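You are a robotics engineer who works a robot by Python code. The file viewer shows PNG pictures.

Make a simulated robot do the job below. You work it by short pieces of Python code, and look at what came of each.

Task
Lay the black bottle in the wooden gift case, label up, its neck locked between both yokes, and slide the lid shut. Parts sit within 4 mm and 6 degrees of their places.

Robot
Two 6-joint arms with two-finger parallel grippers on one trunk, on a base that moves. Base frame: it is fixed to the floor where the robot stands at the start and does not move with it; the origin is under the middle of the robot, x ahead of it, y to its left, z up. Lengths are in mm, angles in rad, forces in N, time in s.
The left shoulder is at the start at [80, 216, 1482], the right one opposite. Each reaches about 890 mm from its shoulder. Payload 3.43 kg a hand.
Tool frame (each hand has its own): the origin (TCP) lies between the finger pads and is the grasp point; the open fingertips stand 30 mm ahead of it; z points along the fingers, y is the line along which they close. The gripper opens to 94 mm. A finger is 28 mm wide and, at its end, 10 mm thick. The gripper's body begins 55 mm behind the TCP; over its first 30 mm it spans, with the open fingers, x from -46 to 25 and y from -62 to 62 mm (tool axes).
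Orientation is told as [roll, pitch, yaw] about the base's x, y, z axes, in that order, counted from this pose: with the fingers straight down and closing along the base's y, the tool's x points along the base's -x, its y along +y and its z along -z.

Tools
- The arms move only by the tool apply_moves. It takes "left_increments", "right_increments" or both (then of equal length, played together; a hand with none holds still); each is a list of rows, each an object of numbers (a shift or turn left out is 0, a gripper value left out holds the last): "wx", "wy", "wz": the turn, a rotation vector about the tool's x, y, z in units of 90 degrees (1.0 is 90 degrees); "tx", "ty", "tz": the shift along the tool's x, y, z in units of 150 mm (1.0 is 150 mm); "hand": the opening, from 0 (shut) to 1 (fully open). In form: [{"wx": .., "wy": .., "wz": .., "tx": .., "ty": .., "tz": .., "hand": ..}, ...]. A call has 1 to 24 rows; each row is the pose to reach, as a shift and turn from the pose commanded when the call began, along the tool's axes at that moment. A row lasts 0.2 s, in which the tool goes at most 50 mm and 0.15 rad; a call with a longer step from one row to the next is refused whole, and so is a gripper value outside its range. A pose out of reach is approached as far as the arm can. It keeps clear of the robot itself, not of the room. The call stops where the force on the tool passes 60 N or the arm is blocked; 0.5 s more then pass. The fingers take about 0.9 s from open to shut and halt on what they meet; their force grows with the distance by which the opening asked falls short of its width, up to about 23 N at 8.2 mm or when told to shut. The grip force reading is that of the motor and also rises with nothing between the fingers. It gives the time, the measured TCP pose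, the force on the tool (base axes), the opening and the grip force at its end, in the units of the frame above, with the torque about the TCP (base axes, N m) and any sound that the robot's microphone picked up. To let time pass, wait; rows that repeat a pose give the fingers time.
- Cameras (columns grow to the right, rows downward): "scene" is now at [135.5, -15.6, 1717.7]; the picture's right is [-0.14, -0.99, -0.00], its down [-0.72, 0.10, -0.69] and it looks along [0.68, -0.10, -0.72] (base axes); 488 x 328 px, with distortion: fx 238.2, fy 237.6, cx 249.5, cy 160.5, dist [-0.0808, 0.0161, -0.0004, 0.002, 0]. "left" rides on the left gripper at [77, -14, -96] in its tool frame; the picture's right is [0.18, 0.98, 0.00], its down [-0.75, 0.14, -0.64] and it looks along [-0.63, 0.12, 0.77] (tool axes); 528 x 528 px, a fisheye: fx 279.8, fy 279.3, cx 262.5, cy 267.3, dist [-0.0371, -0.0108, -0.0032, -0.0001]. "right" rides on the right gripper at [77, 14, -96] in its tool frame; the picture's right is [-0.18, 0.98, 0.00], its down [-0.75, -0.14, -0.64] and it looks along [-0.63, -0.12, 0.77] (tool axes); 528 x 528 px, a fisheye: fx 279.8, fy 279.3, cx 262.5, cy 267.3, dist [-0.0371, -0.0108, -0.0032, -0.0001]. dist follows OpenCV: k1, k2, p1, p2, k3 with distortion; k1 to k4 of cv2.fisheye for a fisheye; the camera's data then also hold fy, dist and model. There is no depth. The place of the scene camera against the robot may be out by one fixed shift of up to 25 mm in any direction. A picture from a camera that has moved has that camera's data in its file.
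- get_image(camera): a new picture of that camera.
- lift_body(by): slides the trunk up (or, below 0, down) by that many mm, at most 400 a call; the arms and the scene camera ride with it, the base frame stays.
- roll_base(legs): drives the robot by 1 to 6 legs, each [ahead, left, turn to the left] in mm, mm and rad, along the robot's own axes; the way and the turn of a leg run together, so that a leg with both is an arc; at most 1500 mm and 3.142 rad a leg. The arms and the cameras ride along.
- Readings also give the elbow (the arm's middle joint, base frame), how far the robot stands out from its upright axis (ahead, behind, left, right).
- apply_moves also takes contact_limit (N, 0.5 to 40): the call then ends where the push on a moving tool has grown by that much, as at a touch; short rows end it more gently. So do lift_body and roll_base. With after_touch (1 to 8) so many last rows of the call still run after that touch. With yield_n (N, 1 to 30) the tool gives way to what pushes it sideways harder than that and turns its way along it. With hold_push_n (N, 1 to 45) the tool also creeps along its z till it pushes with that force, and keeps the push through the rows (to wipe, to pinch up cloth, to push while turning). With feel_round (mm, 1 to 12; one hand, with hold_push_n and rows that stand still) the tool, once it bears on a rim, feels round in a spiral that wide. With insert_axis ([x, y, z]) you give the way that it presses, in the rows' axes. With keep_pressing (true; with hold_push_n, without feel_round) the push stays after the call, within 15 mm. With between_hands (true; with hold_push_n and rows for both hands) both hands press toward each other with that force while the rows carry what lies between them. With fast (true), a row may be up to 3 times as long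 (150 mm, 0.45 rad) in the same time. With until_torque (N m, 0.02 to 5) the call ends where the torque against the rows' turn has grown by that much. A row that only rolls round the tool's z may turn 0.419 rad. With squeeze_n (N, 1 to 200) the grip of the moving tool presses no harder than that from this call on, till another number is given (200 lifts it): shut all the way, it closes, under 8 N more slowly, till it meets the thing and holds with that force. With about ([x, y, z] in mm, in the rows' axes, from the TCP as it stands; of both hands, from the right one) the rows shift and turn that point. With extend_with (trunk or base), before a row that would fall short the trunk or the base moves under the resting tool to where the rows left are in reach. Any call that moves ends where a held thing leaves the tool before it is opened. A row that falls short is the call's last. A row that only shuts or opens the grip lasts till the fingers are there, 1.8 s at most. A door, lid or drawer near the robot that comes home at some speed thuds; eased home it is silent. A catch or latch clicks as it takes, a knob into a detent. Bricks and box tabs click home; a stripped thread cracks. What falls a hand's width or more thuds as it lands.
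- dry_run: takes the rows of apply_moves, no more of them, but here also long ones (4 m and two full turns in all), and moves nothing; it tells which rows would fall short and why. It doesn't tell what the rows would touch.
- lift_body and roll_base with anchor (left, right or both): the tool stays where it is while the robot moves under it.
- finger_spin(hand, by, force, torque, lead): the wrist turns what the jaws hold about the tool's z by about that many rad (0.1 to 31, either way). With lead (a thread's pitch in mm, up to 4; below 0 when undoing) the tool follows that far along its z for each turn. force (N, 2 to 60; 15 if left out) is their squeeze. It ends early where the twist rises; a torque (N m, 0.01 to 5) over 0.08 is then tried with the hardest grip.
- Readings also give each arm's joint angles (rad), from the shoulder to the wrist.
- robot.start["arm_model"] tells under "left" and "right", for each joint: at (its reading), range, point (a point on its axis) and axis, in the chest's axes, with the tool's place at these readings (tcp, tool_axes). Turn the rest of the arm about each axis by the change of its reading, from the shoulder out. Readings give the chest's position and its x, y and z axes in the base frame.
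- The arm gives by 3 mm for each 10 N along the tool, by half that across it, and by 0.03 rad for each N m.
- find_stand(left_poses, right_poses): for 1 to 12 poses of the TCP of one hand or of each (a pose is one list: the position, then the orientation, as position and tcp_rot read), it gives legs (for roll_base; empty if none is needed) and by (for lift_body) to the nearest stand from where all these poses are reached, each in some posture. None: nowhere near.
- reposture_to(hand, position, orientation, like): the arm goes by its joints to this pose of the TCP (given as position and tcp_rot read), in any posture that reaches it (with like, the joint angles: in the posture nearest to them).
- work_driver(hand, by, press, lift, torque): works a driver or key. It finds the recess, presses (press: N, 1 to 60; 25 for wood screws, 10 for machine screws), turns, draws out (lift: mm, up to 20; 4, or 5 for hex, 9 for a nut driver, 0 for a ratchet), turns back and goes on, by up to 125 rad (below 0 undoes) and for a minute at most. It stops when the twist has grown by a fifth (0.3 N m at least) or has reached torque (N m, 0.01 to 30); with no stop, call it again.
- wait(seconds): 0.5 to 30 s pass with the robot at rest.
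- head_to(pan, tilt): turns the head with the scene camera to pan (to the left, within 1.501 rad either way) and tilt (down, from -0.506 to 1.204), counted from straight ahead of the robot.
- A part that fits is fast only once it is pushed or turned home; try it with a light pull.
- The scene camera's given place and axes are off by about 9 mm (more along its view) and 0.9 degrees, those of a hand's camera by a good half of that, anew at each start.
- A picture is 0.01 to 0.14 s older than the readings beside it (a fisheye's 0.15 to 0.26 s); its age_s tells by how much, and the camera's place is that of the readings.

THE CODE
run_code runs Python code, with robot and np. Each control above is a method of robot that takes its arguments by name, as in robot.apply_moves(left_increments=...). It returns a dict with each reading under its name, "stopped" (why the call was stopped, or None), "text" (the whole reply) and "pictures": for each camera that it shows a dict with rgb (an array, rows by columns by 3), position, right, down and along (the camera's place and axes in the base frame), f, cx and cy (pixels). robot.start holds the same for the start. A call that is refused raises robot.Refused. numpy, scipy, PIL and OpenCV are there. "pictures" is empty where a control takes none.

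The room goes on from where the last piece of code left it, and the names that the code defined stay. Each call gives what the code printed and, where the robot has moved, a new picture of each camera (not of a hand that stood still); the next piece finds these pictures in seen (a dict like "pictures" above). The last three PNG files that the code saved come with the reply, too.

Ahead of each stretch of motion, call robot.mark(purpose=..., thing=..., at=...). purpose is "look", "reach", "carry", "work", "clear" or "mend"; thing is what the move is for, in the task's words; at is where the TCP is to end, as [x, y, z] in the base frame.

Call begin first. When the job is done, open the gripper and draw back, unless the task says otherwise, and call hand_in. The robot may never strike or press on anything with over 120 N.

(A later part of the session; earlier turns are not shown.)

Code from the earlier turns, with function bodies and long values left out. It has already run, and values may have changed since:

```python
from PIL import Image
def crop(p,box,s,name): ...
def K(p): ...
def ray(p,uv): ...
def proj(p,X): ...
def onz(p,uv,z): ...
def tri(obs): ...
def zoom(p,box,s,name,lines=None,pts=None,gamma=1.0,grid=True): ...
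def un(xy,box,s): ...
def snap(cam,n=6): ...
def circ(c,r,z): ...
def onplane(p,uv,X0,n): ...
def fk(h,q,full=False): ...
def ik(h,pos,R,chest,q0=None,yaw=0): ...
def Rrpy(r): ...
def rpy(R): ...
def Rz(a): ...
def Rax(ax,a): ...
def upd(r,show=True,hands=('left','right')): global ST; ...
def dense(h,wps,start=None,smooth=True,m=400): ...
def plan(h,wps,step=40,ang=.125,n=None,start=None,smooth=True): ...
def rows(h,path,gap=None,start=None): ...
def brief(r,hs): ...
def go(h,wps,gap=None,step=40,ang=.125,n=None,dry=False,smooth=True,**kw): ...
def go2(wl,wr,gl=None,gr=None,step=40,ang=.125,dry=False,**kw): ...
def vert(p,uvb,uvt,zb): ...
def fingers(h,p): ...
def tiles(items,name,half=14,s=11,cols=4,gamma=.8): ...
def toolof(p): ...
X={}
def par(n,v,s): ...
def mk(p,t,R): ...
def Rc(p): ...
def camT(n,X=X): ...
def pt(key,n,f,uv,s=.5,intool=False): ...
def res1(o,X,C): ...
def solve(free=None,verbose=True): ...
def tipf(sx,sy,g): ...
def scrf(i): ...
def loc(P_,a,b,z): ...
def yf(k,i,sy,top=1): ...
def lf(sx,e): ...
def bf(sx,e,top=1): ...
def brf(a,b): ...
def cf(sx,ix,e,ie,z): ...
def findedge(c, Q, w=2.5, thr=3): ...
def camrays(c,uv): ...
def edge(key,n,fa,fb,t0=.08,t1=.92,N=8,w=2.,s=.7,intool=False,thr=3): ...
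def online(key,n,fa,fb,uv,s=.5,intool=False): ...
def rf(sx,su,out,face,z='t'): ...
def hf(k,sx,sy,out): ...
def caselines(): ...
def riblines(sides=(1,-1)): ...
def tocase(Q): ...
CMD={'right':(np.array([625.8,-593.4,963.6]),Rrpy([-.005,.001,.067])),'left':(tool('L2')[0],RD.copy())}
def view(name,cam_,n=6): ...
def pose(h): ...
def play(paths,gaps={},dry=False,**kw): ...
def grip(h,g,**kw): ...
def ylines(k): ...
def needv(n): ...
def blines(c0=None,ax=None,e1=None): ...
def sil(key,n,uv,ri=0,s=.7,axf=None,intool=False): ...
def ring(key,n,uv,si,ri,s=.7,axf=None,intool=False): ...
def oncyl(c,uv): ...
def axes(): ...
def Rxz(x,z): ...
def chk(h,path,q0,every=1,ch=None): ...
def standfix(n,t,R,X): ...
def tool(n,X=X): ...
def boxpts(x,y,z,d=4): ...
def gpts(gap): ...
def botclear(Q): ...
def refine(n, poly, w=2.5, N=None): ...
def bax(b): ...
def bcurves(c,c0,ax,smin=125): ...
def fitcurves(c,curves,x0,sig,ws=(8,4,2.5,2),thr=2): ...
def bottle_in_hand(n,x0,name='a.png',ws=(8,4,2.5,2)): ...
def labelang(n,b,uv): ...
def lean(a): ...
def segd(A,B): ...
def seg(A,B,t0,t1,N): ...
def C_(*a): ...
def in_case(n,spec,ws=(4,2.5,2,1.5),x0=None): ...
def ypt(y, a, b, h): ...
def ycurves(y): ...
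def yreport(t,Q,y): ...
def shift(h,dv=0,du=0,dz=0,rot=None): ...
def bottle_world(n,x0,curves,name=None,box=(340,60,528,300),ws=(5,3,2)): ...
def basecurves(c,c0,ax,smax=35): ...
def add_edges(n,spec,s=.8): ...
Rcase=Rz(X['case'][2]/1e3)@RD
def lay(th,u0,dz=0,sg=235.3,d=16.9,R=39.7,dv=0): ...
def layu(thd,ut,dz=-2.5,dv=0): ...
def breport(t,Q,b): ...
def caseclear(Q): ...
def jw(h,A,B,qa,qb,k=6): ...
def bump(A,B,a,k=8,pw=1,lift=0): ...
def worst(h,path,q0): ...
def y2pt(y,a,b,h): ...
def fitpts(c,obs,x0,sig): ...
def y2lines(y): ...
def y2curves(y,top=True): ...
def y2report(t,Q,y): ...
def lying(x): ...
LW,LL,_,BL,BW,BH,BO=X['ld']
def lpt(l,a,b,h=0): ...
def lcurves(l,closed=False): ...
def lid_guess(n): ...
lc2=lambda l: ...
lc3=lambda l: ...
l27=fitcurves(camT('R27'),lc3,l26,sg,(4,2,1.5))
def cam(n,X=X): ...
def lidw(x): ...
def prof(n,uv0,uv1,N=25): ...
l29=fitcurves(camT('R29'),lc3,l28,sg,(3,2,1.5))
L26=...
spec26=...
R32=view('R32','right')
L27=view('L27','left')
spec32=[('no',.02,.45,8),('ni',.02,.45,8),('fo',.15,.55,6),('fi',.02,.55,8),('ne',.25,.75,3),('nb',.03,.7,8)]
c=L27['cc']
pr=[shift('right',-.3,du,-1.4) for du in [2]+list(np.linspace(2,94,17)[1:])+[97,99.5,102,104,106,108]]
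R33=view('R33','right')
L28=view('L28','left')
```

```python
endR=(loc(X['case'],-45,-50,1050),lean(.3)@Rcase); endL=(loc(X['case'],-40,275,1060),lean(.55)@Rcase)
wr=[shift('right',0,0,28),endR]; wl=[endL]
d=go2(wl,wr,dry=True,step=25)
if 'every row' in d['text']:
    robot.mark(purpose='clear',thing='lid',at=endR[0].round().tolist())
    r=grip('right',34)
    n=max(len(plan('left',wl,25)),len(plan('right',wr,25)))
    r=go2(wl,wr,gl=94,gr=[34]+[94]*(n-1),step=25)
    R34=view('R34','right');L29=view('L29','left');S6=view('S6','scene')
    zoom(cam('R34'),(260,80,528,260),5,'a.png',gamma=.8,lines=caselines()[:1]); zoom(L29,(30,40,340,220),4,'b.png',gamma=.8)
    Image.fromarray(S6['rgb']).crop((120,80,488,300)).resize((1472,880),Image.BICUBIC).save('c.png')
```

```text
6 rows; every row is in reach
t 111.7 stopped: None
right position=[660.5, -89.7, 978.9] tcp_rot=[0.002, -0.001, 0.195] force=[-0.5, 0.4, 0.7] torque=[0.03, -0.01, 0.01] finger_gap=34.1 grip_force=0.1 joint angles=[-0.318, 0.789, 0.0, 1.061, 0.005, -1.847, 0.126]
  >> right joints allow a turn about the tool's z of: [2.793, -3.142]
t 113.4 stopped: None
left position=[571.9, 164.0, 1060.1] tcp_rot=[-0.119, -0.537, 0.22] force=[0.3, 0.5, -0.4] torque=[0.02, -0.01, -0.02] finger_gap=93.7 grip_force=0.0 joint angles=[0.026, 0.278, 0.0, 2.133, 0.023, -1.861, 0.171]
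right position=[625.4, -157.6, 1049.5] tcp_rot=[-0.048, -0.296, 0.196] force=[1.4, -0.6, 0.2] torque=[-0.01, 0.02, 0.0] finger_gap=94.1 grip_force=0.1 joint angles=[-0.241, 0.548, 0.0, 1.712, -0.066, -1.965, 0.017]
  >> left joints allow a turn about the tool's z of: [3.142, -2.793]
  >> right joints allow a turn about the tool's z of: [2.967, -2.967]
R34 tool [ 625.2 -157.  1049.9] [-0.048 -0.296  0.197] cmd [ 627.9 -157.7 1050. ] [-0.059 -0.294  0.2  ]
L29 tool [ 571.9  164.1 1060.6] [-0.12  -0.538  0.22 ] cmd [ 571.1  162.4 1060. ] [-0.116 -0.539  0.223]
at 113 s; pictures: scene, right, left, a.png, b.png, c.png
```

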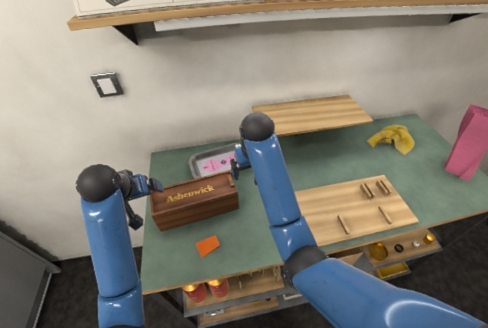

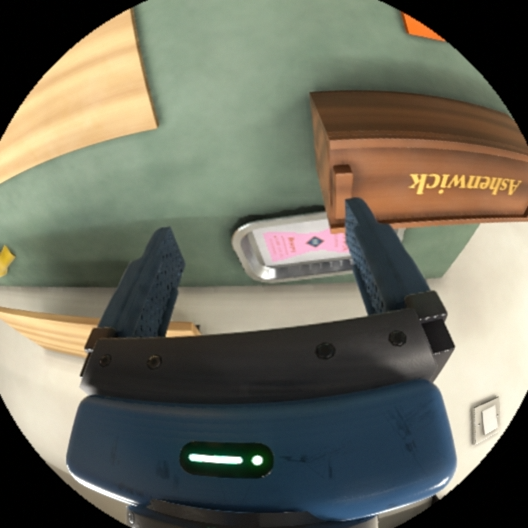

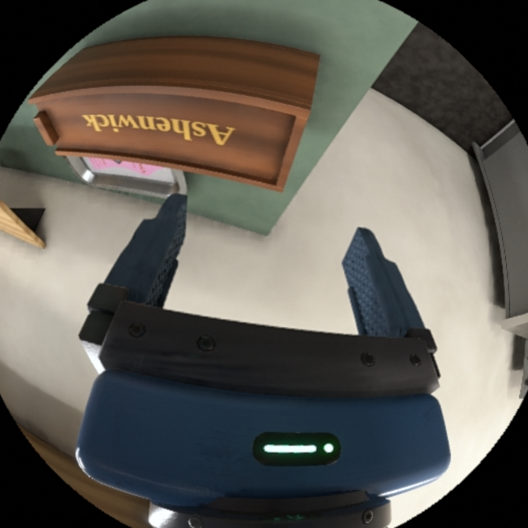

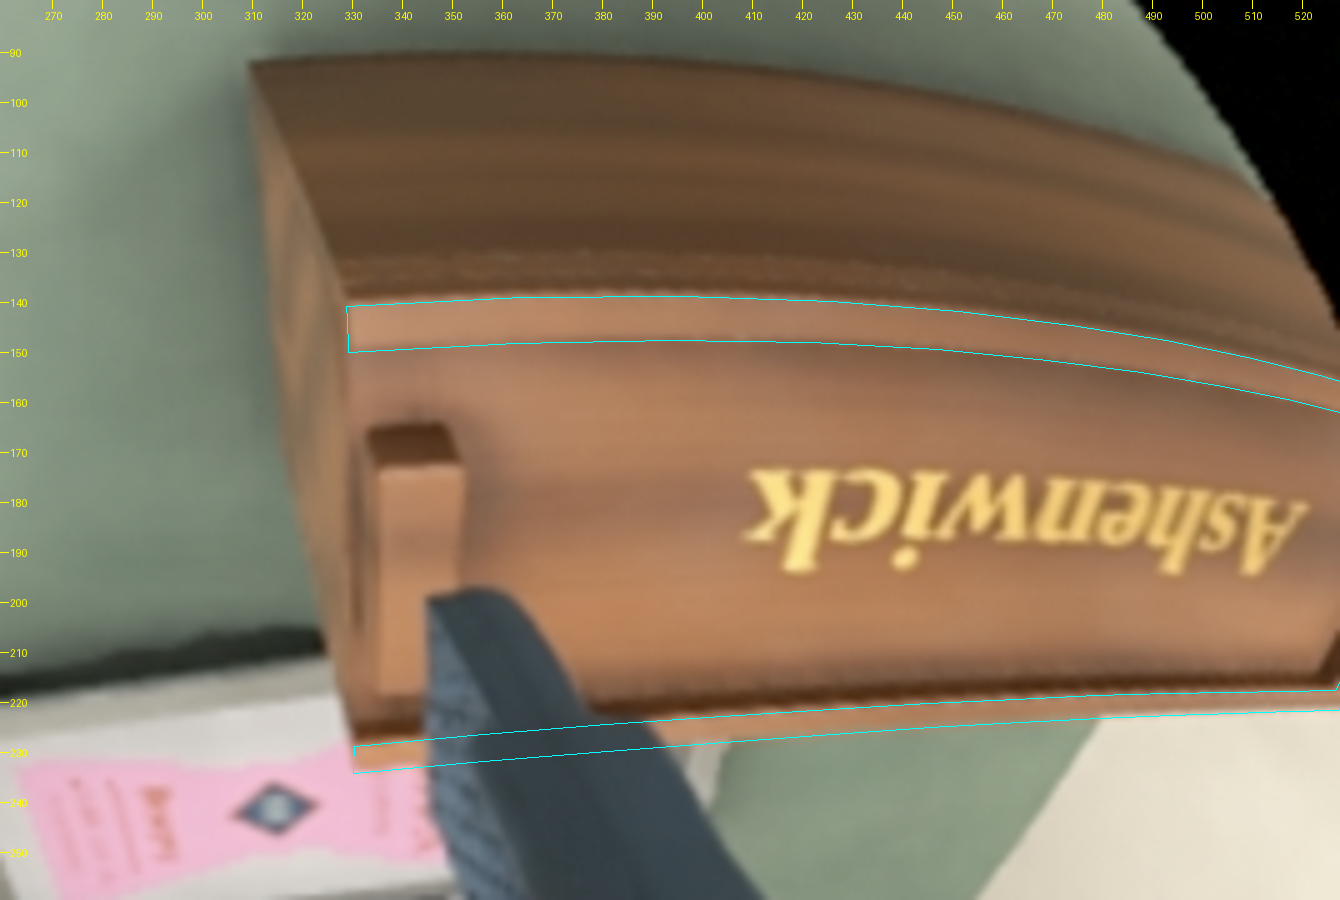

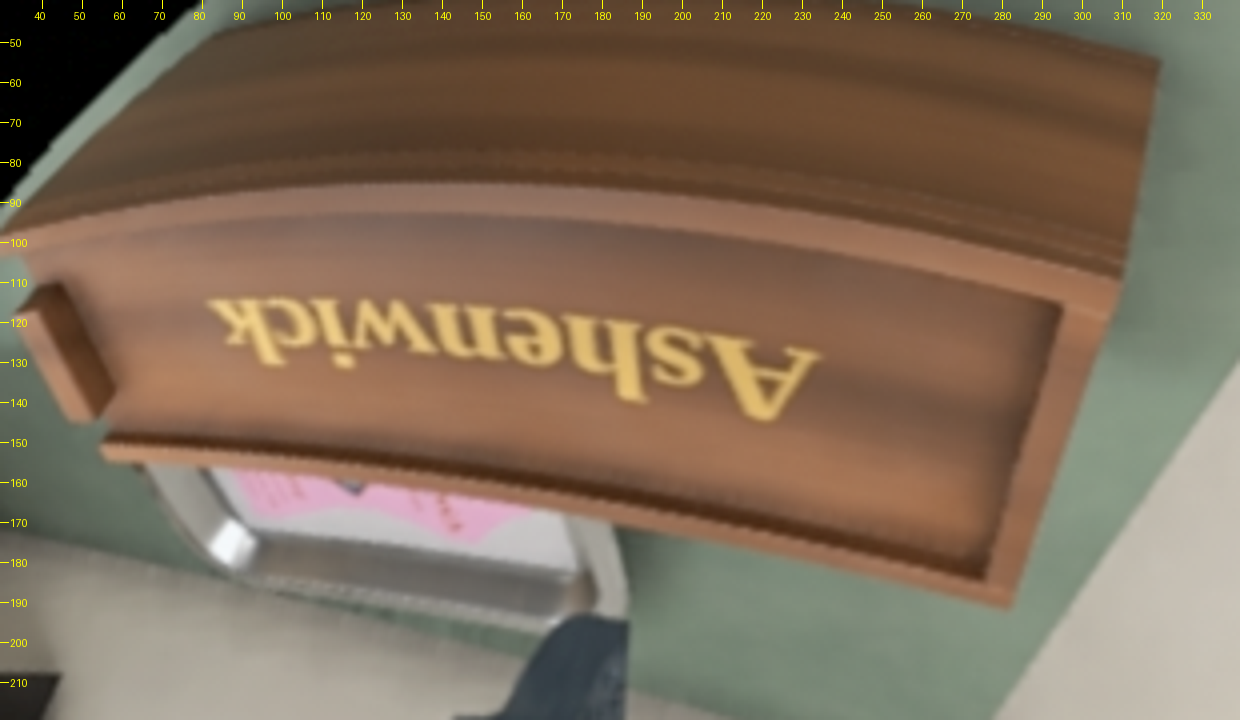

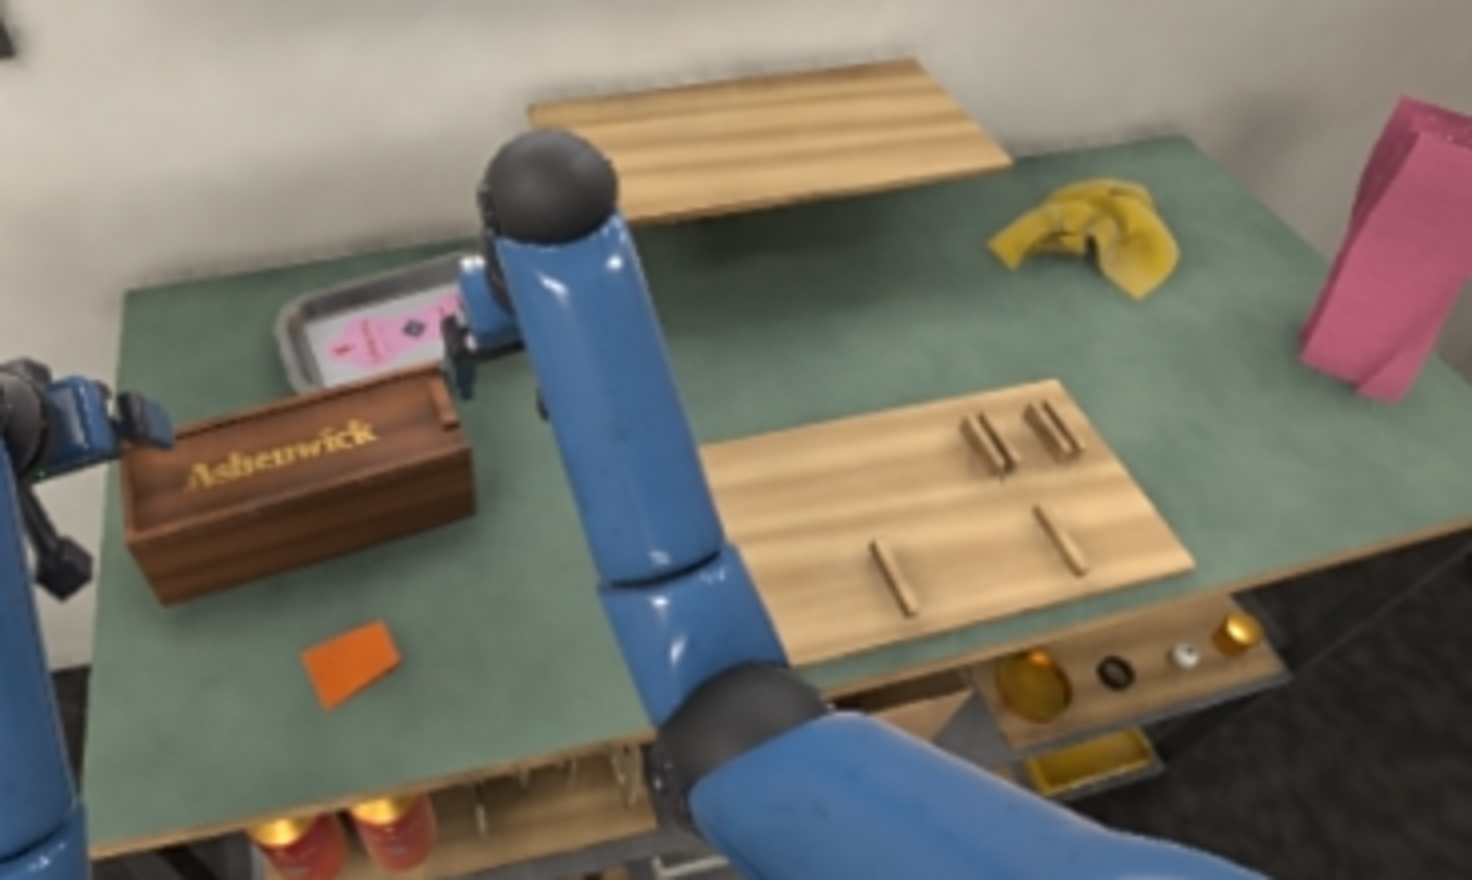

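Request:
hand_in()

```text
Handed in.
```

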